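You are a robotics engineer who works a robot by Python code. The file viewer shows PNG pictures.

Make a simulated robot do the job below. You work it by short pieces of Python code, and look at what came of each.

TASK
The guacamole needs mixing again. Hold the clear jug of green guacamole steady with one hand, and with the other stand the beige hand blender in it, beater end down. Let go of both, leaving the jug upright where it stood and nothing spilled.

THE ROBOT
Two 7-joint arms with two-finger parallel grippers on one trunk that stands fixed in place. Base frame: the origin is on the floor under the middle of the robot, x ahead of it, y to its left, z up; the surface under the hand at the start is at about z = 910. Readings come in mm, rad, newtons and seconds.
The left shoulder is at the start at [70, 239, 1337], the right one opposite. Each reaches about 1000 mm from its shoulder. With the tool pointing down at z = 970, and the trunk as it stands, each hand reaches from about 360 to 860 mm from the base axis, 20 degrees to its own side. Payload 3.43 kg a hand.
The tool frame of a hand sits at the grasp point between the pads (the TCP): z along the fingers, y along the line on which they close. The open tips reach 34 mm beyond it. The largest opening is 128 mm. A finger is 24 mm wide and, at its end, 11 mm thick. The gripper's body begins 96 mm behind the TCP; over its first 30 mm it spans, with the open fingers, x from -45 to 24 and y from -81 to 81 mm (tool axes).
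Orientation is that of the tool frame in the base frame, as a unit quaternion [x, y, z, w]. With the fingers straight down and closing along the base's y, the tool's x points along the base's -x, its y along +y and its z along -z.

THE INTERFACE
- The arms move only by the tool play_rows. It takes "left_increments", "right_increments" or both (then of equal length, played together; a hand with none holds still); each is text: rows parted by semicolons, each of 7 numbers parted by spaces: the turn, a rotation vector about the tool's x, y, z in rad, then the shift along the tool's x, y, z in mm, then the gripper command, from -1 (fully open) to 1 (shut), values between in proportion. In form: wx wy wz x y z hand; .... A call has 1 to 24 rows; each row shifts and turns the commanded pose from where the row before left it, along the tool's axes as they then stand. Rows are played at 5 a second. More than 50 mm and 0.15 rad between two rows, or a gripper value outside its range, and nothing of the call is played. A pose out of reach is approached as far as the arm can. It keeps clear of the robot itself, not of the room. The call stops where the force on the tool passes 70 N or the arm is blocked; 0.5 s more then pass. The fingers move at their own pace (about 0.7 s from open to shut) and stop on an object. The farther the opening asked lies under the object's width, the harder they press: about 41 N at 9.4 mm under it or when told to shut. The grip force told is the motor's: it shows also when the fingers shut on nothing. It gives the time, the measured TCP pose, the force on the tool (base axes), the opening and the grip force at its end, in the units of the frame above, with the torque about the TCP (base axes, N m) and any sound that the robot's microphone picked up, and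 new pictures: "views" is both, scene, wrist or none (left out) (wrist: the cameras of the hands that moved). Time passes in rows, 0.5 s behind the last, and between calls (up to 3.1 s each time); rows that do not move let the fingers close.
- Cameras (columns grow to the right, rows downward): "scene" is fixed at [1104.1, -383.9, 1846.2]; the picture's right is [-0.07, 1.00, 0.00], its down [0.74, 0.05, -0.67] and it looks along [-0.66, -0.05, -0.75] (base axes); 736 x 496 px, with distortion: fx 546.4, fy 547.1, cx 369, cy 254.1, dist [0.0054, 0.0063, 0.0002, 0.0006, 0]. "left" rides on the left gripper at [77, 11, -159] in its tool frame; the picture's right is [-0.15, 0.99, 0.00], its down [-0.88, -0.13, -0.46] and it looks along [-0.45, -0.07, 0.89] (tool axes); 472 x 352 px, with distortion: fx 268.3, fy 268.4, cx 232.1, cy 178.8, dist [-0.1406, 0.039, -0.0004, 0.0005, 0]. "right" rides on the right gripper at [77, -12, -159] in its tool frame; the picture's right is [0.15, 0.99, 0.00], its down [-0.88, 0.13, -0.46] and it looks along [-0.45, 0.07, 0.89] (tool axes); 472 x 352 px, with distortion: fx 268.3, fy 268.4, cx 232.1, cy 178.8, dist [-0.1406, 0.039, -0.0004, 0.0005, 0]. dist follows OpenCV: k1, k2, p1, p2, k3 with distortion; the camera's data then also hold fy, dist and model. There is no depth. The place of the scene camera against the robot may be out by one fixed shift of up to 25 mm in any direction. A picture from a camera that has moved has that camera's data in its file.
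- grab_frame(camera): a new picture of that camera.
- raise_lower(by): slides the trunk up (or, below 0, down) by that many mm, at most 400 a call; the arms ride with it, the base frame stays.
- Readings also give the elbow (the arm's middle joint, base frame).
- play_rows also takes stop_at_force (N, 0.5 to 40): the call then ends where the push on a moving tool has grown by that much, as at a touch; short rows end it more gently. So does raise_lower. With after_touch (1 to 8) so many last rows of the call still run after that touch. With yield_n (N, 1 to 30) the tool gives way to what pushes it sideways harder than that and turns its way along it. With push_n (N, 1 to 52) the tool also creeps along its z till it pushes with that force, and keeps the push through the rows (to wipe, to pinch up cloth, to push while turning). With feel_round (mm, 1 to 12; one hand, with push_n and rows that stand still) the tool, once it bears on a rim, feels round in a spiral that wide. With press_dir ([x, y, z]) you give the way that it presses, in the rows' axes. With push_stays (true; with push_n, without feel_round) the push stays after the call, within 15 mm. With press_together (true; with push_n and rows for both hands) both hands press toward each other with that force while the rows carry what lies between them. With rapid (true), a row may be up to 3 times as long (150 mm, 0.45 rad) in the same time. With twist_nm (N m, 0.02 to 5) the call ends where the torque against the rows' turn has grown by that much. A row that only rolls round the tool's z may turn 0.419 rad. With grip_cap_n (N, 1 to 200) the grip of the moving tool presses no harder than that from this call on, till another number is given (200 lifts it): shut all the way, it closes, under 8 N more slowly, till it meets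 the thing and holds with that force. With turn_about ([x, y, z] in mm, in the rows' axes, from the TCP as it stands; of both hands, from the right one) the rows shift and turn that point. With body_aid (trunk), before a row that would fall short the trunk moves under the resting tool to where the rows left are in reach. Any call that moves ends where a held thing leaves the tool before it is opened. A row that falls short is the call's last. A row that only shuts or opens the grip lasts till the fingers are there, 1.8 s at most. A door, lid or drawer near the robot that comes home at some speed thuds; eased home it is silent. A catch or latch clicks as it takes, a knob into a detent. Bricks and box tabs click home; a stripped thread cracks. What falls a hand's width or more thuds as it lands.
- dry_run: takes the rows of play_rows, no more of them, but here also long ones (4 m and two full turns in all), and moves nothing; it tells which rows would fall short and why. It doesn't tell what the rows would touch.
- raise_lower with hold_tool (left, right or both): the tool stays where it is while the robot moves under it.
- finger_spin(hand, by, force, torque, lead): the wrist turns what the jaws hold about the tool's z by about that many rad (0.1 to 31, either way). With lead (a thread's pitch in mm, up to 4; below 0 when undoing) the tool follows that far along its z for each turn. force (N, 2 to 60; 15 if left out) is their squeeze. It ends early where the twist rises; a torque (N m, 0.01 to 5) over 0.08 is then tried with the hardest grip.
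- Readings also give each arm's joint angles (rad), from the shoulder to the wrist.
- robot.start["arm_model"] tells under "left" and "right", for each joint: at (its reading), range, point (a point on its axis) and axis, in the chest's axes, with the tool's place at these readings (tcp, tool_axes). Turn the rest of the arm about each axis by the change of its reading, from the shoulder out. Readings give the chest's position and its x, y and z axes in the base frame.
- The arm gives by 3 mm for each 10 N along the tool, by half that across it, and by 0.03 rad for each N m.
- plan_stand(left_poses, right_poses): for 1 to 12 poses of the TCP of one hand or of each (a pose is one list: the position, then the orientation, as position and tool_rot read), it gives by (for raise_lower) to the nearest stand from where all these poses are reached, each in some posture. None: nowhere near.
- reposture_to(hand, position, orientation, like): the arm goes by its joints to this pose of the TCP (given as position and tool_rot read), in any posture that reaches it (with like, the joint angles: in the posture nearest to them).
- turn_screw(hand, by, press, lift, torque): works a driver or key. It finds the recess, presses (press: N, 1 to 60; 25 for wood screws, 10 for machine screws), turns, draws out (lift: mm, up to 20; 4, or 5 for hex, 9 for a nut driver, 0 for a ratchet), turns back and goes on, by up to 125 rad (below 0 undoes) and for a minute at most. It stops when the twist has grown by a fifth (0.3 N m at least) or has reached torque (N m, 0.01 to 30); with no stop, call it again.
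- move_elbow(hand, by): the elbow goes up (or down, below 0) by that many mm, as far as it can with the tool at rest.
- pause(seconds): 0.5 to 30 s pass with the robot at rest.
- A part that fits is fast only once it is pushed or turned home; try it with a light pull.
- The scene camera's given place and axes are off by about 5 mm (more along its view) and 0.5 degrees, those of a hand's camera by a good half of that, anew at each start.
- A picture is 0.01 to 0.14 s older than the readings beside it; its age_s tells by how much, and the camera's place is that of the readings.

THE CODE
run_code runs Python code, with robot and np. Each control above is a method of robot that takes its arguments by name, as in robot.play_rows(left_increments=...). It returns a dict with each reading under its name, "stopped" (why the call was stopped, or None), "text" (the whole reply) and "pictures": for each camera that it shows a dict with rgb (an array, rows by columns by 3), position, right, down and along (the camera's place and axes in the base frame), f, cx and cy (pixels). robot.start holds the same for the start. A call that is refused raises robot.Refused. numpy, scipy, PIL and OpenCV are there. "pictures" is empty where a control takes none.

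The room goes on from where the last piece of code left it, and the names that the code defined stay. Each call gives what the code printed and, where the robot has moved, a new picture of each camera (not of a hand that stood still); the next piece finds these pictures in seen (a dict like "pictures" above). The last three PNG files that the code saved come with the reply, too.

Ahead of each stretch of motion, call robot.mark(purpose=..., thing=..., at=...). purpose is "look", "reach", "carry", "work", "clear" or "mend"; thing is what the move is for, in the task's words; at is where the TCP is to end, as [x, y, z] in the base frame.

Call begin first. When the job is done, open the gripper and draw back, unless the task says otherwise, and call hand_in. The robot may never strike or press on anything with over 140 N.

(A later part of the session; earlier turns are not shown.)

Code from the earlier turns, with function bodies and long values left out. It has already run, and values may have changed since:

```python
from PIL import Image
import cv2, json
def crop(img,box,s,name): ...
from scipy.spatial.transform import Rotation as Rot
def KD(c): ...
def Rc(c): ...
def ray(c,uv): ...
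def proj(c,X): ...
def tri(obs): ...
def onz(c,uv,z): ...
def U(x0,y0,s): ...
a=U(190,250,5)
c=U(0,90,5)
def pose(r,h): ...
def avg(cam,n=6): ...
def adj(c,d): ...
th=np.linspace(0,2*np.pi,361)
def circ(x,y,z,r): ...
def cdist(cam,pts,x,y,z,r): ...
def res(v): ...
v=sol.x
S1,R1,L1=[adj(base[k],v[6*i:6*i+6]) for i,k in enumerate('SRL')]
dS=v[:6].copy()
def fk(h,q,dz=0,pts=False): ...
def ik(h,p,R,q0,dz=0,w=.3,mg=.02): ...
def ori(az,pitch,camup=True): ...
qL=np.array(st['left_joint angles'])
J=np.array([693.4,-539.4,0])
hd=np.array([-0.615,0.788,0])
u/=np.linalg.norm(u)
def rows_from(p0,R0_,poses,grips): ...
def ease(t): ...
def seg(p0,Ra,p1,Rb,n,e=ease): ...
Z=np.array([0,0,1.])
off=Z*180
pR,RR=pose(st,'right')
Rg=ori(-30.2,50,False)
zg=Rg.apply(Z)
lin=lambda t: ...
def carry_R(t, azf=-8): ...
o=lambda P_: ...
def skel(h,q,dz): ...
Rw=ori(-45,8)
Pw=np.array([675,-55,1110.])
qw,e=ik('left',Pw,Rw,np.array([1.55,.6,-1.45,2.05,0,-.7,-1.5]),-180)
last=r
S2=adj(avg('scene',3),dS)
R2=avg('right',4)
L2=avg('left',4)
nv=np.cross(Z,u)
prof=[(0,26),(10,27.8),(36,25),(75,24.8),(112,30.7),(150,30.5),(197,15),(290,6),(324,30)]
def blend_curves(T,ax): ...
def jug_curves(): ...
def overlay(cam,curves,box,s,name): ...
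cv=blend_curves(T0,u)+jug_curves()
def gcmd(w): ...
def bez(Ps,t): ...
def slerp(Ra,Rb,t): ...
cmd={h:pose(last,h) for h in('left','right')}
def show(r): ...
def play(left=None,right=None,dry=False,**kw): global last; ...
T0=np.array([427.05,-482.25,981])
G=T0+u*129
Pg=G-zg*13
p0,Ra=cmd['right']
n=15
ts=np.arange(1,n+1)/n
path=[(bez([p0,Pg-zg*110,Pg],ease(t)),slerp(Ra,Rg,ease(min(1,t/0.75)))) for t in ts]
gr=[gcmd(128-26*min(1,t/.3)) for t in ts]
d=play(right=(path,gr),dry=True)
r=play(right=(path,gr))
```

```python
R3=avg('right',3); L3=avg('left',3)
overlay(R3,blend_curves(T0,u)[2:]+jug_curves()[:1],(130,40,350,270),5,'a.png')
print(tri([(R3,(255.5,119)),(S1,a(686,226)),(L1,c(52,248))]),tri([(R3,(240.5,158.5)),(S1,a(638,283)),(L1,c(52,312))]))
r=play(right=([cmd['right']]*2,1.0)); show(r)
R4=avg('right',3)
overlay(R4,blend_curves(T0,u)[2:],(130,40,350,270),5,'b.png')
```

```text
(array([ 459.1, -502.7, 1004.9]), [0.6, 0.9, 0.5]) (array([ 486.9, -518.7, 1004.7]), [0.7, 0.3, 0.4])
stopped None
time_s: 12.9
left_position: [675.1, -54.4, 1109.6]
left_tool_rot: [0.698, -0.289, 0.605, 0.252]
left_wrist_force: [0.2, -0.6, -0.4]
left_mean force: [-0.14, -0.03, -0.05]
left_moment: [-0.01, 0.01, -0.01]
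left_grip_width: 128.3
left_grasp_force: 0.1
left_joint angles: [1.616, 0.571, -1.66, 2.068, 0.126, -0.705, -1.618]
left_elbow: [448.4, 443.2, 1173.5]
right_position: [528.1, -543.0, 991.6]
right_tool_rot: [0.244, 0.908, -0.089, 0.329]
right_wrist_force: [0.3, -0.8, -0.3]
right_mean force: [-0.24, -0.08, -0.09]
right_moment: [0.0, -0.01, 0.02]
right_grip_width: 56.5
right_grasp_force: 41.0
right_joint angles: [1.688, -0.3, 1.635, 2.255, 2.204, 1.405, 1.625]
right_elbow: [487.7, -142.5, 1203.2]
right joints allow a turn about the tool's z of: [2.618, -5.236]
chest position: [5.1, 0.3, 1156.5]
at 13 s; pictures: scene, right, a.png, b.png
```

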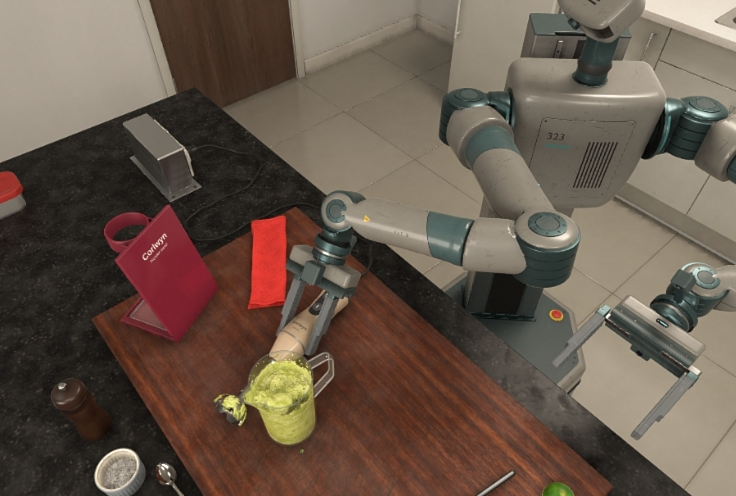

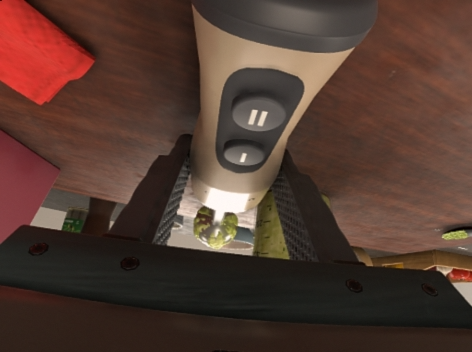

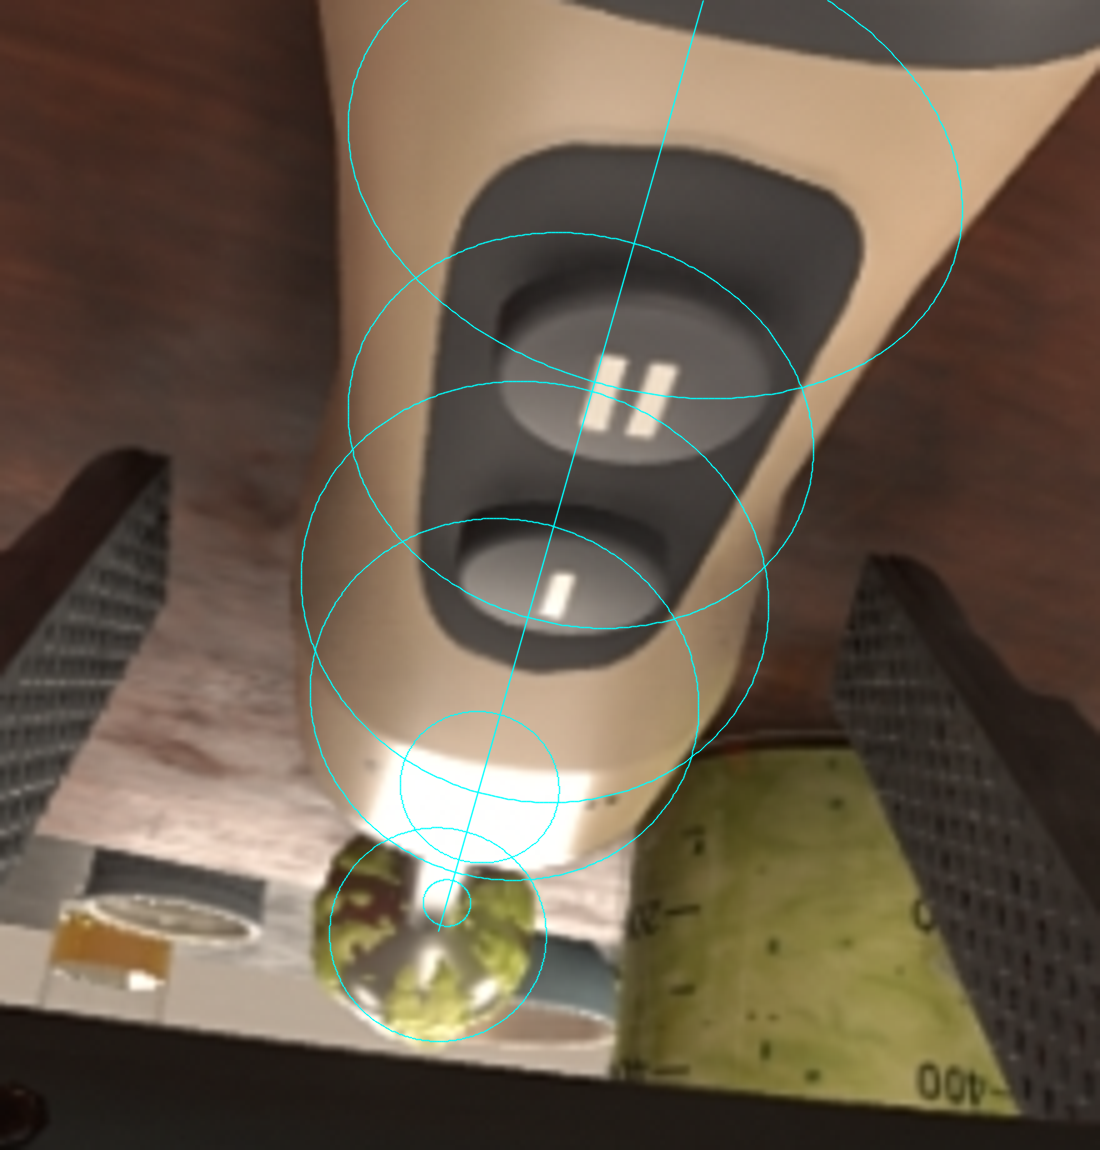

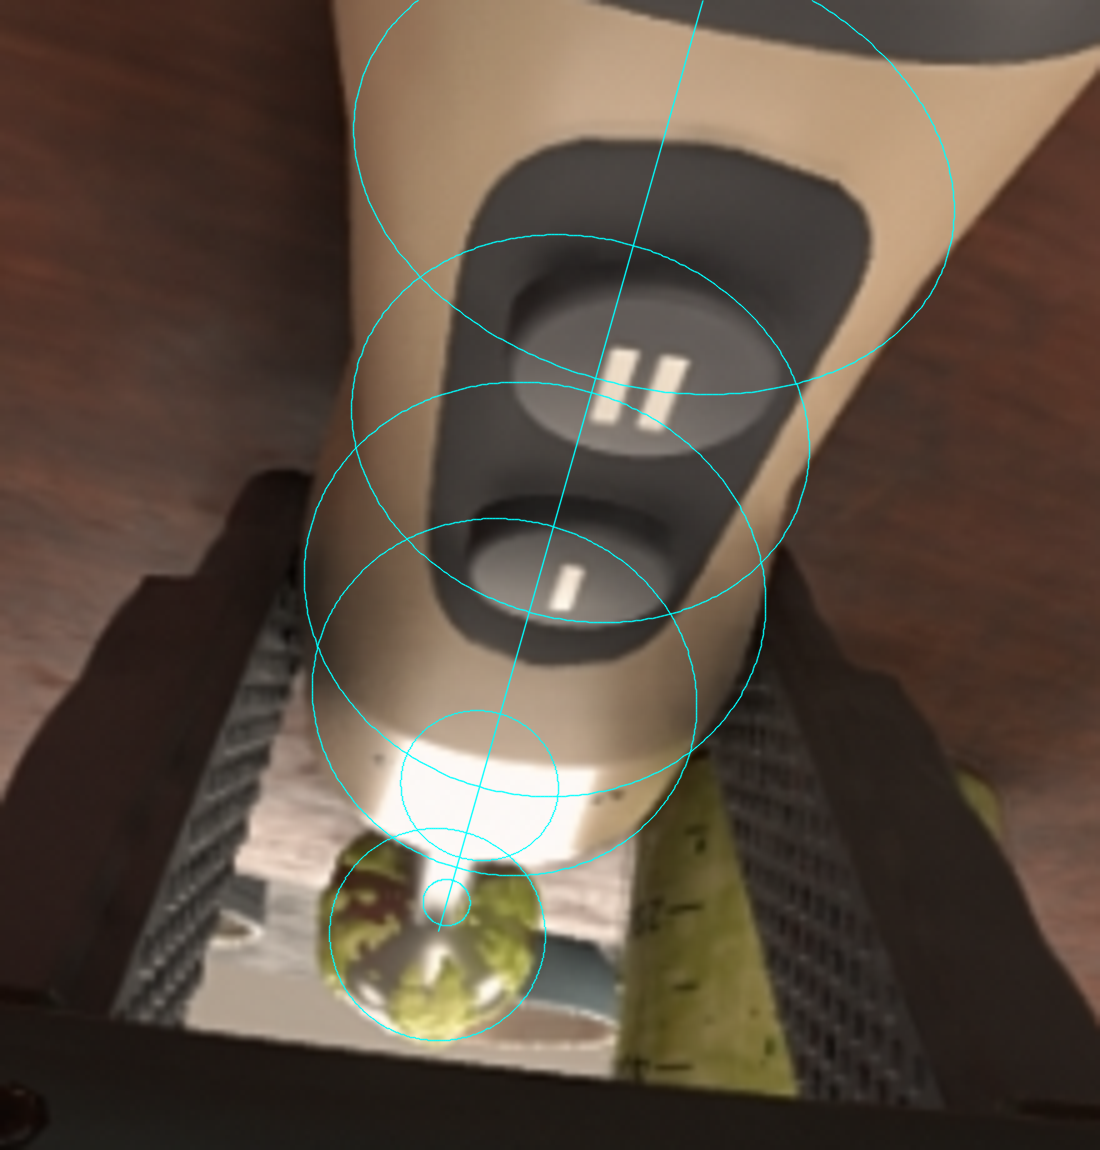

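```python
pg_m,Rg_m=pose(last,'right')
Ttop=np.array([427.05,-482.25,978.5]); Tbell=Ttop+u*323+Z*2.5-nv*1.5
top_t=Rg_m.inv().apply(Ttop-pg_m); bell_t=Rg_m.inv().apply(Tbell-pg_m); print(top_t,bell_t)
Plift=Pg+Z*185
robot.mark(purpose='carry',thing='beige hand blender',at=Plift.tolist())
r=play(right=(seg(*cmd['right'],Plift,Rg,9),1.0)); show(r)
```

```text
[ 98.899   1.884 -65.488] [-150.67    -0.194  139.569]
stopped None
time_s: 15.6
left_position: [675.1, -55.3, 1109.4]
left_tool_rot: [0.698, -0.289, 0.605, 0.252]
left_wrist_force: [0.0, 0.8, -0.4]
left_moment: [0.0, -0.02, -0.03]
left_grip_width: 128.3
left_grasp_force: 0.1
left_joint angles: [1.616, 0.571, -1.66, 2.068, 0.127, -0.707, -1.618]
left_elbow: [448.4, 443.2, 1173.5]
right_position: [528.4, -542.9, 1176.8]
right_tool_rot: [0.245, 0.907, -0.089, 0.331]
right_wrist_force: [1.2, -0.5, -9.0]
right_moment: [-0.08, -0.09, 0.03]
right_grip_width: 56.5
right_grasp_force: 41.4
right_joint angles: [1.976, -0.321, 1.393, 2.105, 1.766, 1.445, 1.81]
right_elbow: [450.6, -134.8, 1326.3]
right joints allow a turn about the tool's z of: [1.222, -4.887]
chest position: [5.4, -0.9, 1157.4]
at 16 s; pictures: scene, right
```

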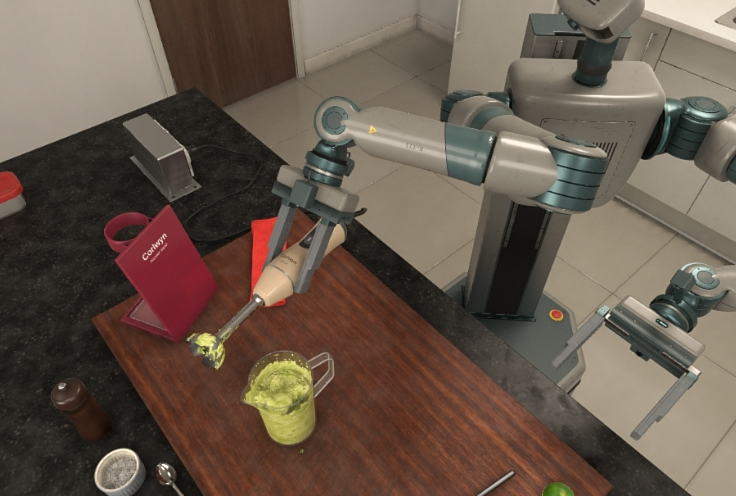

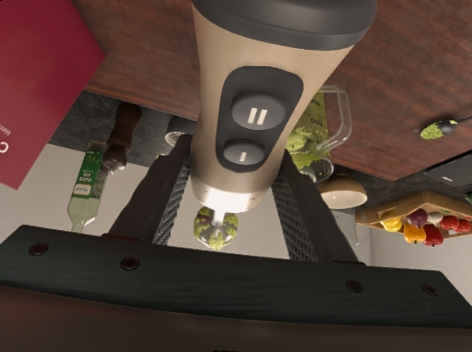

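```python
R5=avg('right',4); L5=avg('left',4); S5=adj(avg('scene',4),dS)
def handle_curves(ang,ro=84,w=7):
    h_=np.array([np.cos(np.radians(ang)),np.sin(np.radians(ang)),0]); n_=np.cross(Z,h_)
    return [np.array([J+h_*rr+Z*z+n_*s*w for rr,z in[(49,1090),(ro,1090),(ro,1028),(44,1000)]]) for s in(-1,1)]
cv=jug_curves()[:2]+handle_curves(128)
overlay(R5,cv,(280,70,370,195),9,'a.png'); overlay(S5,cv,(235,340,345,455),9,'b.png'); overlay(L1,cv,(0,195,80,275),12,'c.png')
```

```text
at 16 s; pictures: a.png, b.png, c.png
```

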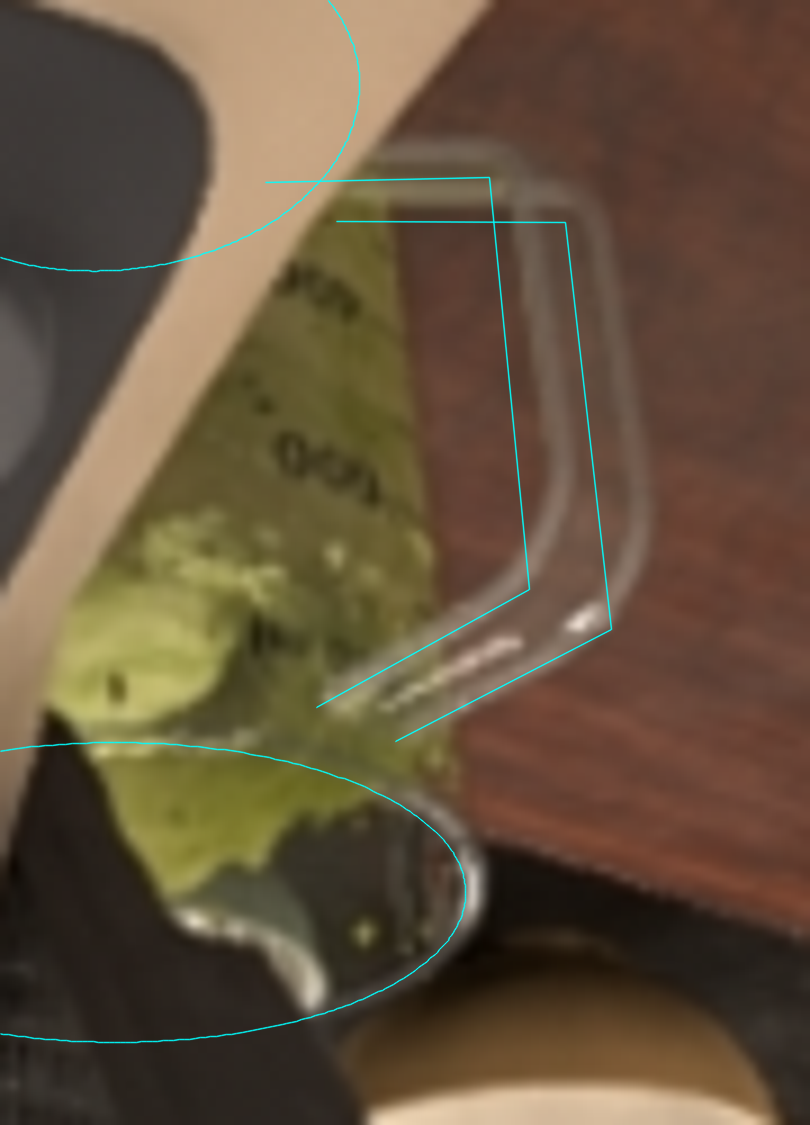

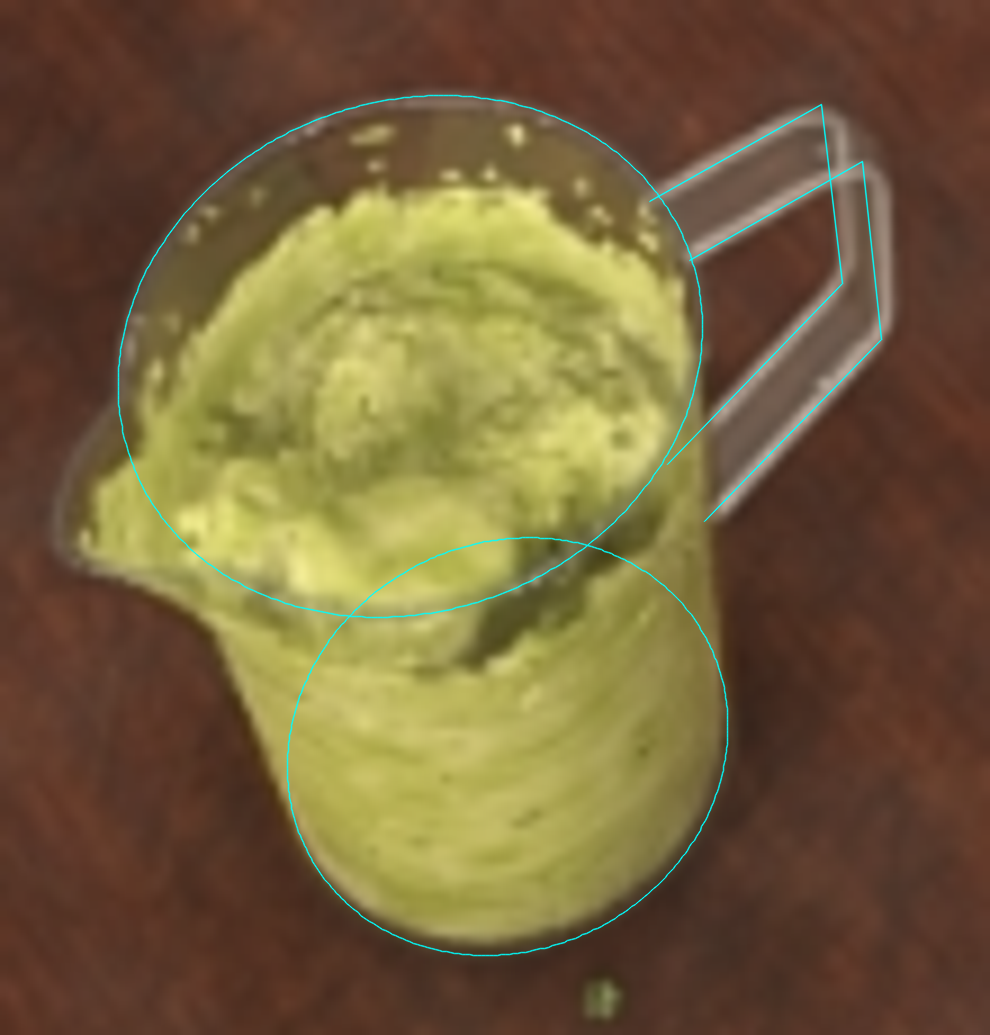

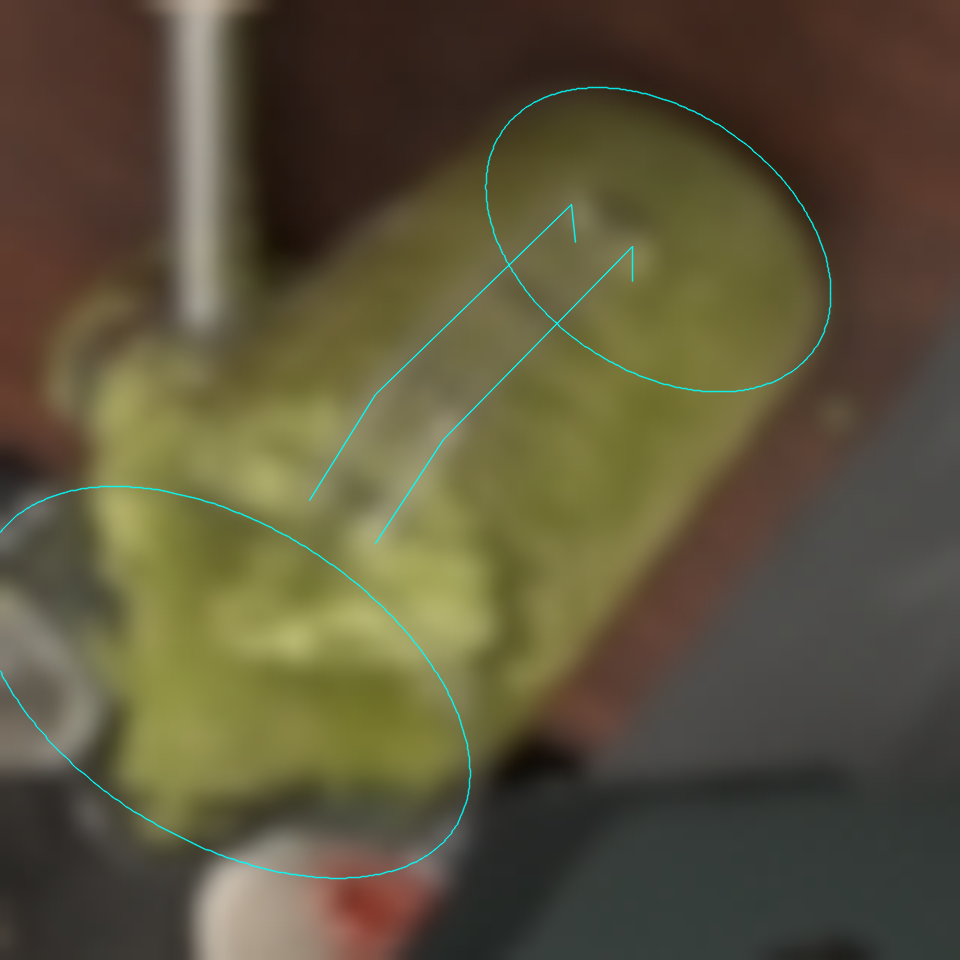

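```python
def align(a_,b_):
    a_=a_/np.linalg.norm(a_);b_=b_/np.linalg.norm(b_);w=np.cross(a_,b_);s=np.linalg.norm(w)
    return Rot.from_rotvec(w/max(s,1e-12)*np.arctan2(s,a_@b_))
ax_t=(bell_t-top_t)/np.linalg.norm(bell_t-top_t)
azf=-12
Rf0=carry_R(1,azf); corr=align(Rf0.apply(ax_t),-Z); Rf=corr*Rf0
Phov=J+Z*1150-Rf.apply(bell_t); print(Phov)
wts=np.r_[.5,np.ones(22),.5]; ts=np.cumsum(wts)/wts.sum()
p0=cmd['right'][0]
Rp=[(bez([p0,(p0+Phov)/2+Z*25,Phov],t),Rot.from_rotvec(corr.as_rotvec()*t)*carry_R(t,azf)) for t in ts]
print(max((x[1].inv()*y[1]).magnitude() for x,y in zip(Rp,Rp[1:])))
print([tuple((p+R.apply(bell_t)).round().astype(int).tolist()) for p,R in Rp[::3]])
Ph=J+hd*100+Z*1056; Rl=ori(-52,5); Plpre=Ph+hd*50
pl,Rl0=cmd['left']; tl=np.arange(1,25)/24
Lp=[(bez([pl,Plpre+hd*50,Plpre],ease(t)),slerp(Rl0,Rl,ease(t))) for t in tl]
gl=[gcmd(max(60,128-68*t/.4)) for t in tl]
d=play(right=(Rp,1.0),left=(Lp,gl),dry=True);print(d)
assert 'every row' in d
robot.mark(purpose='carry',thing='beige hand blender',at=Phov.tolist())
r=play(right=(Rp,1.0),left=(Lp,gl)); show(r)
```

```text
[ 681.714 -535.765 1355.015]
0.14767678817518173
[(717, -636, 1171), (757, -569, 1194), (773, -505, 1199), (766, -455, 1191), (745, -429, 1173), (719, -431, 1155), (698, -460, 1143), (690, -510, 1144)]
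every row is in reach
stopped None
time_s: 21.6
left_position: [600.2, -421.1, 1055.2]
left_tool_rot: [0.664, -0.321, 0.608, 0.294]
left_wrist_force: [0.9, 0.2, 0.4]
left_moment: [-0.01, -0.01, -0.02]
left_grip_width: 60.1
left_grasp_force: 0.2
left_joint angles: [1.44, -0.248, -1.651, 1.48, -0.066, -0.833, -1.567]
left_elbow: [473.6, 104.1, 1101.3]
right_position: [679.6, -537.4, 1355.4]
right_tool_rot: [0.899, -0.094, 0.425, 0.048]
right_wrist_force: [0.5, -1.1, -8.1]
right_moment: [0.09, 0.07, -0.05]
right_grip_width: 56.5
right_grasp_force: 41.2
right_joint angles: [1.97, -0.15, 1.124, 1.506, 2.026, 1.712, -1.054]
right_elbow: [461.0, -207.2, 1335.1]
left joints allow a turn about the tool's z of: [1.396, -1.396]
right joints allow a turn about the tool's z of: [4.014, -2.094]
chest position: [6.0, -3.4, 1157.2]
at 22 s; pictures: scene, right, left
```

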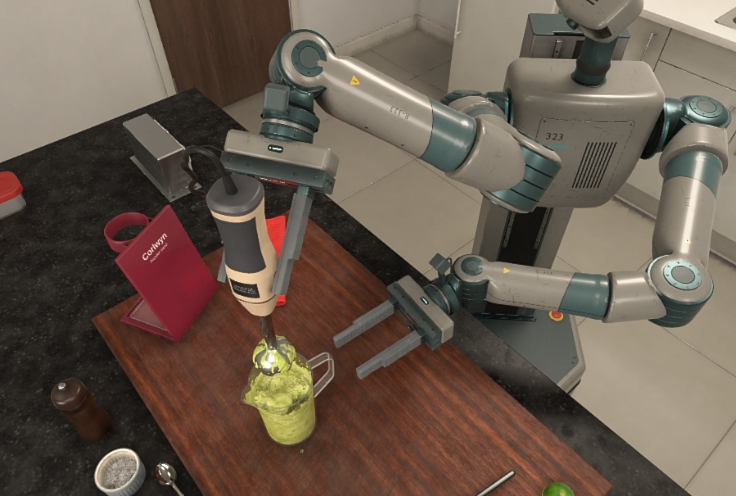

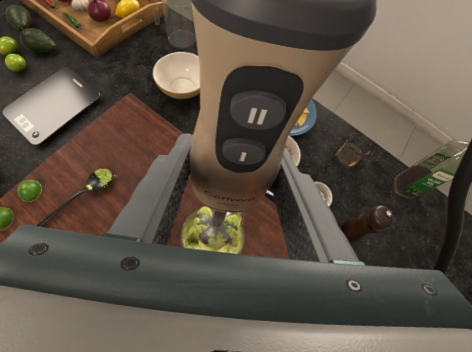

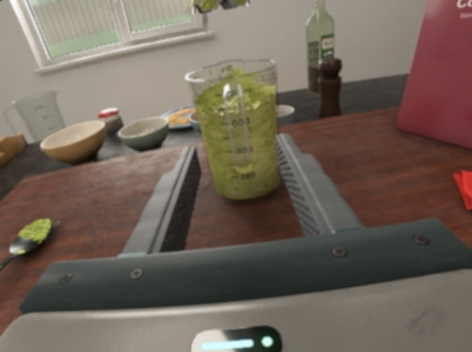

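```python
R6=avg('right',4); L6=avg('left',4); S6=adj(avg('scene',4),dS)
p,R=pose(last,'right'); bc=blend_curves(p+R.apply(top_t),R.apply(ax_t))
pl,Rl_=pose(last,'left')
fing=[np.array([pl+Rl_.apply([x,s*30,z]) for x,z in[(12,-40),(12,34),(-12,34)]]) for s in(-1,1)]
cv=jug_curves()[:2]+handle_curves(128,87)
overlay(L6,cv+bc[-2:-1]+fing,(150,0,320,210),6,'a.png'); overlay(S6,cv+bc,(110,100,380,455),4,'b.png'); overlay(R6,cv[:2]+bc[-3:-1],(160,170,280,270),9,'c.png')
```

```text
at 22 s; pictures: a.png, b.png, c.png
```

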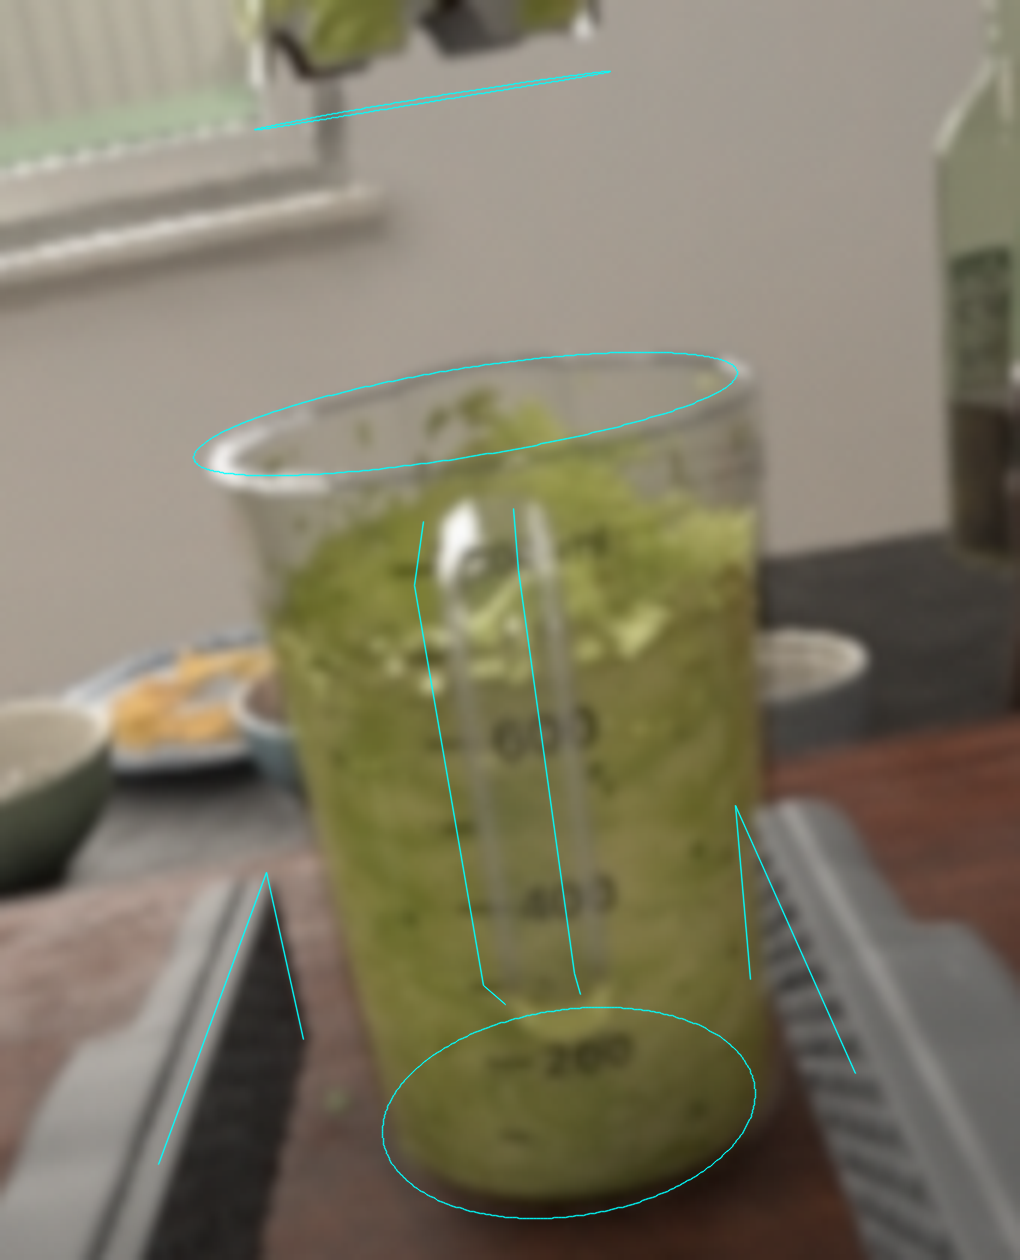

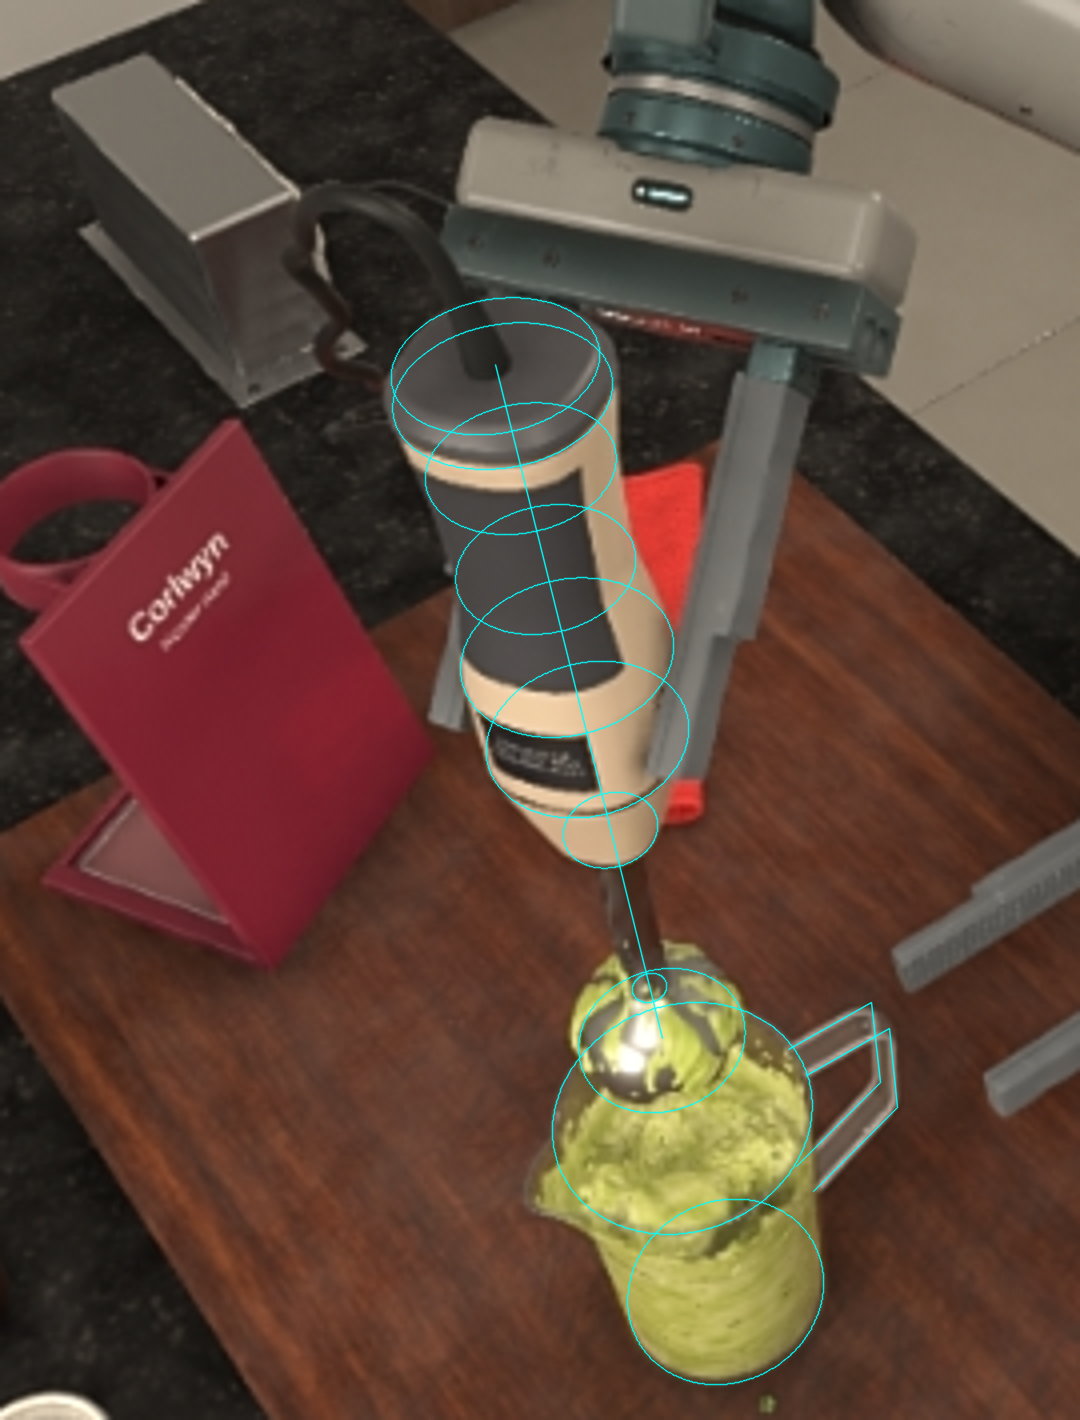

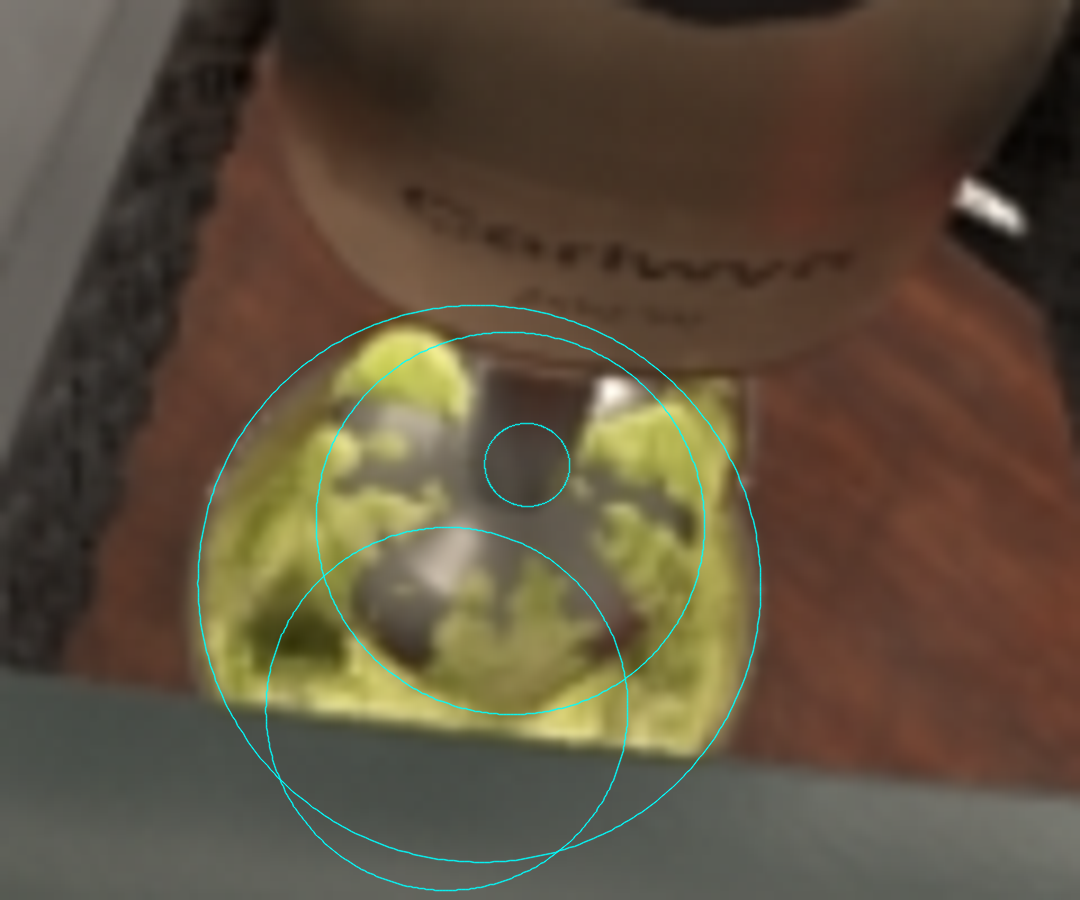

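```python
rt=np.array([-0.788,-0.615,0]); Ph2=Ph+rt*2.5; Rl2=ori(-51,5)
Lp=seg(*cmd['left'],Ph2,Rl2,6); gl=[gcmd(w) for w in(56,50,44,40,36,34)]
d=play(left=(Lp,gl),dry=True);print(d); assert 'every row' in d
robot.mark(purpose='reach',thing='clear jug of green guacamole',at=Ph2.tolist())
r=play(left=(Lp,gl),grip_cap_n=30); show(r); print(Ph2)
L7=avg('left',4); S7=adj(avg('scene',4),dS)
crop(L7['rgb'],(150,20,330,230),5,'a.png'); overlay(S7,jug_curves()[:2],(235,320,385,455),7,'b.png')
```

```text
every row is in reach
stopped None
time_s: 23.9
left_position: [630.3, -461.0, 1056.2]
left_tool_rot: [0.665, -0.317, 0.611, 0.291]
left_wrist_force: [0.7, 0.0, 0.1]
left_moment: [-0.04, 0.0, 0.0]
left_grip_width: 33.0
left_grasp_force: 0.1
left_joint angles: [1.443, -0.354, -1.646, 1.248, -0.058, -0.716, -1.566]
left_elbow: [456.8, 60.1, 1106.7]
right_position: [680.9, -537.6, 1355.5]
right_tool_rot: [0.899, -0.094, 0.425, 0.048]
right_wrist_force: [-0.1, -0.5, -8.4]
right_moment: [0.05, 0.04, -0.02]
right_grip_width: 56.5
right_grasp_force: 40.8
right_joint angles: [1.969, -0.15, 1.124, 1.504, 2.026, 1.71, -1.052]
right_elbow: [461.0, -207.2, 1335.1]
left joints allow a turn about the tool's z of: [1.745, -0.873]
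chest position: [6.0, -3.6, 1157.2]
[ 629.93  -462.137 1056.   ]
at 24 s; pictures: scene, left, a.png, b.png
```

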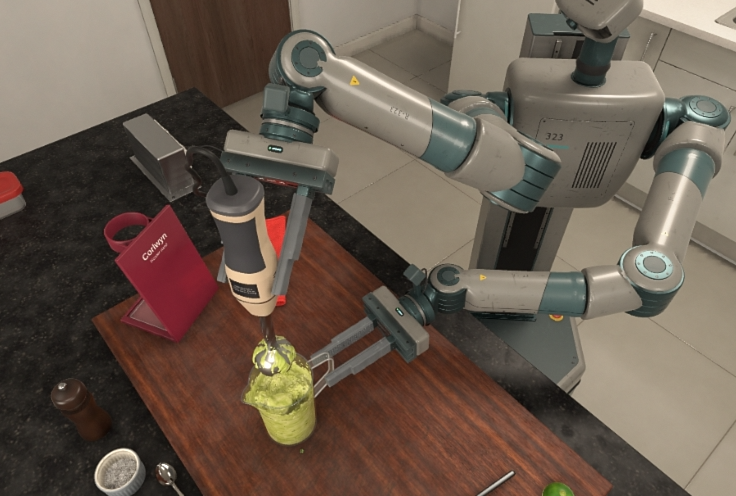

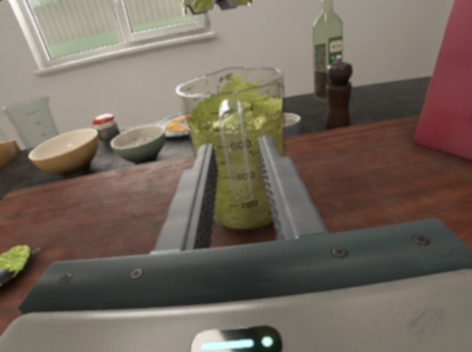

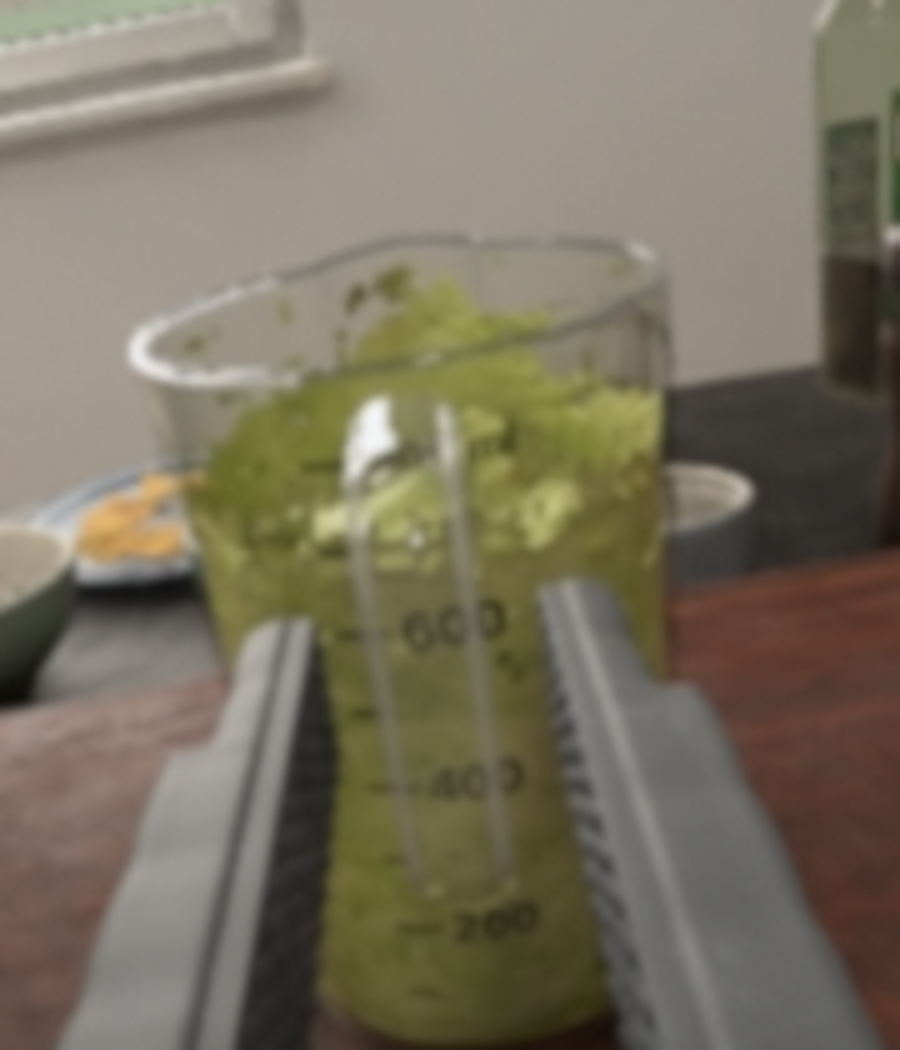

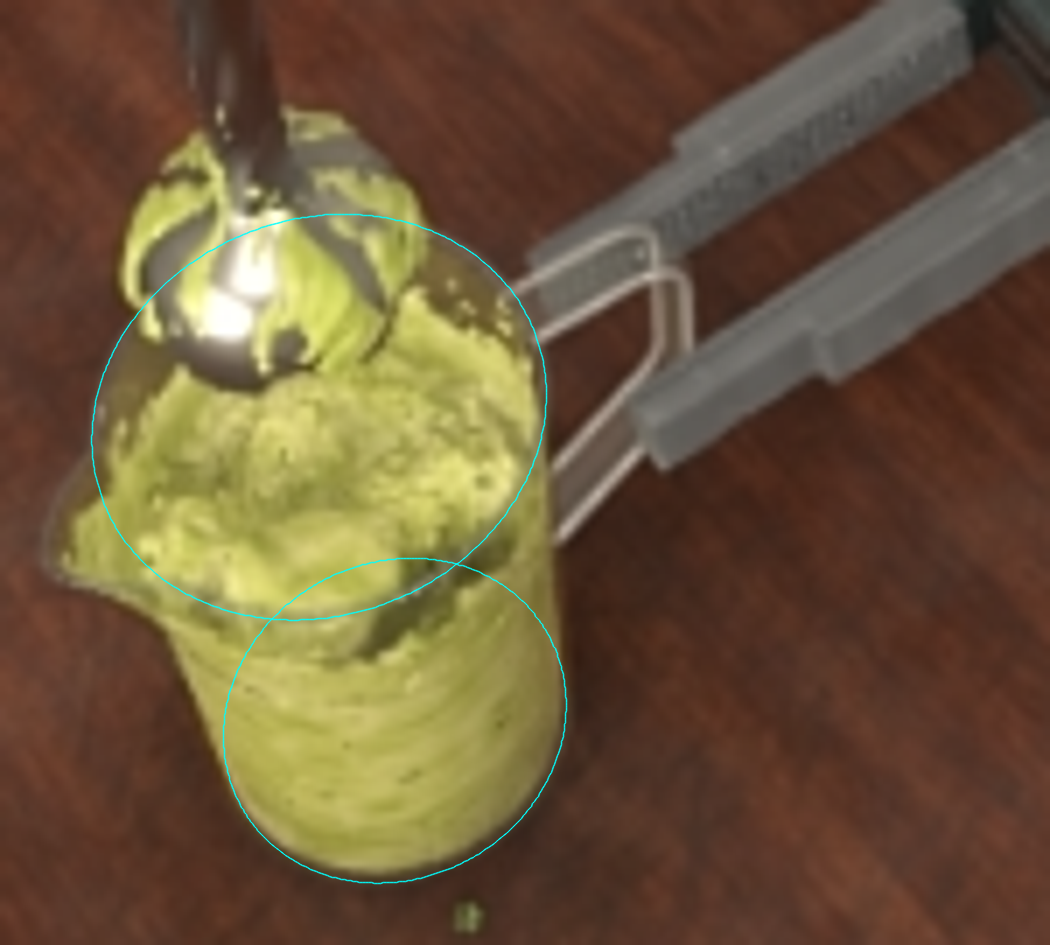

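```python
r=play(left=([cmd['left']]*2,1.0),grip_cap_n=30); show(r)
Pin=Phov.copy(); Pin[2]=1180; Pend=Phov.copy(); Pend[2]=1140
print(play(right=(seg(*cmd['right'],Pend,Rf,12),1.0),dry=True))
q1=np.array(last['right_joint angles']);q2=np.array(last['left_joint angles'])
for z in np.linspace(1355,1150,6):
    q1,e=ik('right',np.r_[Phov[:2],z],Rf,q1,-180)
    print(q1.round(2),fk('right',q1,-180,True)[3].round(),np.linalg.norm(skel('right',q1,-180)[:,None]-skel('left',q2,-180)[None],axis=2).min().round())
```

```text
stopped None
time_s: 25.2
left_position: [630.2, -460.6, 1056.4]
left_tool_rot: [0.666, -0.319, 0.608, 0.291]
left_wrist_force: [-1.7, 1.3, -0.1]
left_mean force: [-0.1, 0.54, -0.13]
left_moment: [-0.04, -0.02, 0.07]
left_grip_width: 13.8
left_grasp_force: 25.1
left_joint angles: [1.447, -0.353, -1.646, 1.248, -0.047, -0.716, -1.567]
left_elbow: [457.3, 60.5, 1108.0]
right_position: [680.7, -537.6, 1355.6]
right_tool_rot: [0.899, -0.094, 0.425, 0.048]
right_wrist_force: [-0.4, -0.3, -9.3]
right_mean force: [-0.25, 0.07, -9.09]
right_moment: [0.05, 0.08, 0.0]
right_grip_width: 56.5
right_grasp_force: 41.0
right_joint angles: [1.969, -0.15, 1.124, 1.504, 2.026, 1.71, -1.052]
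right_elbow: [461.0, -207.2, 1335.1]
left joints allow a turn about the tool's z of: [1.745, -0.873]
chest position: [5.8, -3.4, 1157.2]
every row is in reach
[ 1.96 -0.14  1.13  1.48  2.03  1.7  -1.04] [ 461. -208. 1334.] 234.0
[ 1.9  -0.17  1.16  1.58  2.07  1.69 -1.1 ] [ 471. -198. 1309.] 211.0
[ 1.84 -0.19  1.19  1.66  2.11  1.68 -1.15] [ 478. -190. 1284.] 189.0
[ 1.78 -0.2   1.22  1.73  2.16  1.66 -1.2 ] [ 484. -182. 1259.] 166.0
[ 1.73 -0.22  1.26  1.78  2.21  1.64 -1.24] [ 489. -177. 1233.] 142.0
[ 1.67 -0.23  1.29  1.83  2.27  1.62 -1.28] [ 492. -172. 1207.] 118.0
at 25 s; pictures: scene, left
```

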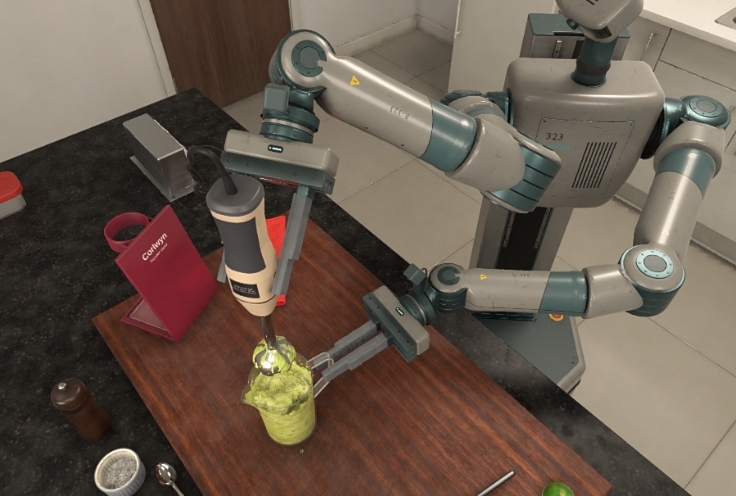

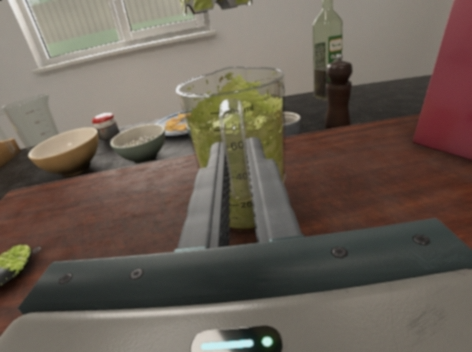

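```python
Pin=np.r_[Phov[:2]+[0.3,0.8],1205.]
robot.mark(purpose='carry',thing='beige hand blender',at=[float(Pin[0]),float(Pin[1]),1153.])
r=play(right=(seg(*cmd['right'],Pin,Rf,18),1.0)); show(r)
```

```text
stopped None
time_s: 29.9
left_position: [630.4, -460.8, 1056.4]
left_tool_rot: [0.666, -0.319, 0.608, 0.291]
left_wrist_force: [-1.4, 1.6, 0.1]
left_moment: [-0.07, -0.05, -0.02]
left_grip_width: 13.8
left_grasp_force: 24.9
left_joint angles: [1.447, -0.354, -1.646, 1.248, -0.047, -0.716, -1.567]
left_elbow: [457.3, 60.5, 1108.0]
right_position: [681.5, -534.8, 1204.6]
right_tool_rot: [0.9, -0.094, 0.423, 0.046]
right_wrist_force: [0.4, 0.0, -10.7]
right_moment: [0.05, 0.07, -0.02]
right_grip_width: 56.5
right_grasp_force: 41.0
right_joint angles: [1.749, -0.223, 1.234, 1.794, 2.185, 1.665, -1.239]
right_elbow: [485.9, -174.3, 1243.0]
right joints allow a turn about the tool's z of: [4.538, -0.873]
chest position: [6.1, -3.5, 1157.2]
at 30 s; pictures: scene, right
```

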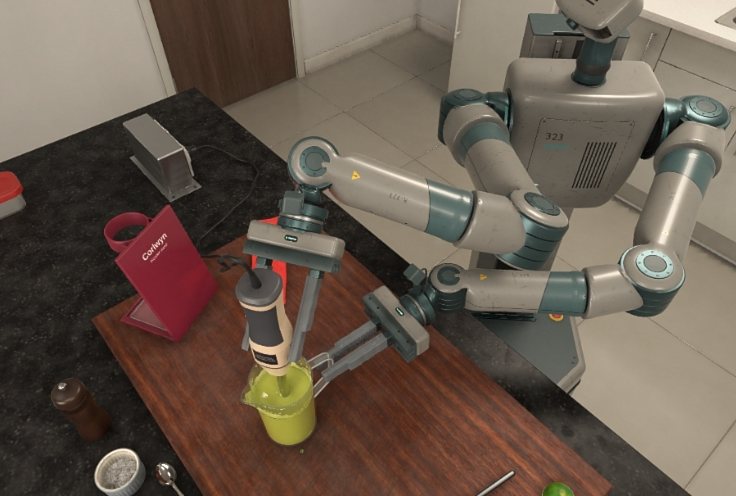

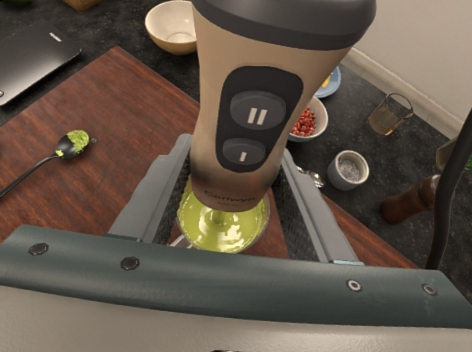

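```python
xy=Phov[:2]+[0,-0.3]
zs=[1195,1185,1175,1167,1163]+list(1163-1.25*np.arange(1,18))
r=play(right=([(np.r_[xy,z],Rf) for z in zs],1.0),stop_at_force=7); show(r)
R8=avg('right',4); L8=avg('left',4); S8=adj(avg('scene',4),dS)
crop(L8['rgb'],(130,0,350,230),4,'a.png'); overlay(S8,jug_curves()[:2],(160,190,420,455),4,'b.png')
```

```text
stopped stopped in row 19 (right hand): the force on the tool changed by as much as was asked; the commanded pose now lies on the row's line, as far along as the tool got
time_s: 35.9
left_position: [630.4, -460.9, 1056.3]
left_tool_rot: [0.666, -0.317, 0.61, 0.29]
left_wrist_force: [-1.0, -0.2, -0.3]
left_moment: [0.01, -0.14, 0.07]
left_grip_width: 13.8
left_grasp_force: 25.2
left_joint angles: [1.45, -0.356, -1.646, 1.244, -0.045, -0.714, -1.569]
left_elbow: [456.3, 59.5, 1107.7]
right_position: [677.4, -536.1, 1153.0]
right_tool_rot: [0.898, -0.094, 0.426, 0.046]
right_wrist_force: [1.0, 1.1, -3.1]
right_moment: [0.14, -0.11, -0.02]
right_grip_width: 56.5
right_grasp_force: 40.9
right_joint angles: [1.688, -0.237, 1.295, 1.855, 2.255, 1.635, -1.299]
right_elbow: [489.7, -169.3, 1214.2]
right joints allow a turn about the tool's z of: [4.887, -0.175]
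chest position: [6.1, -2.3, 1156.0]
stopped in row 19 (right hand): the force on the tool changed by as much as was asked; the commanded pose now lies on the row's line, as far along as the tool got
at 36 s; pictures: scene, right, a.png, b.png
```

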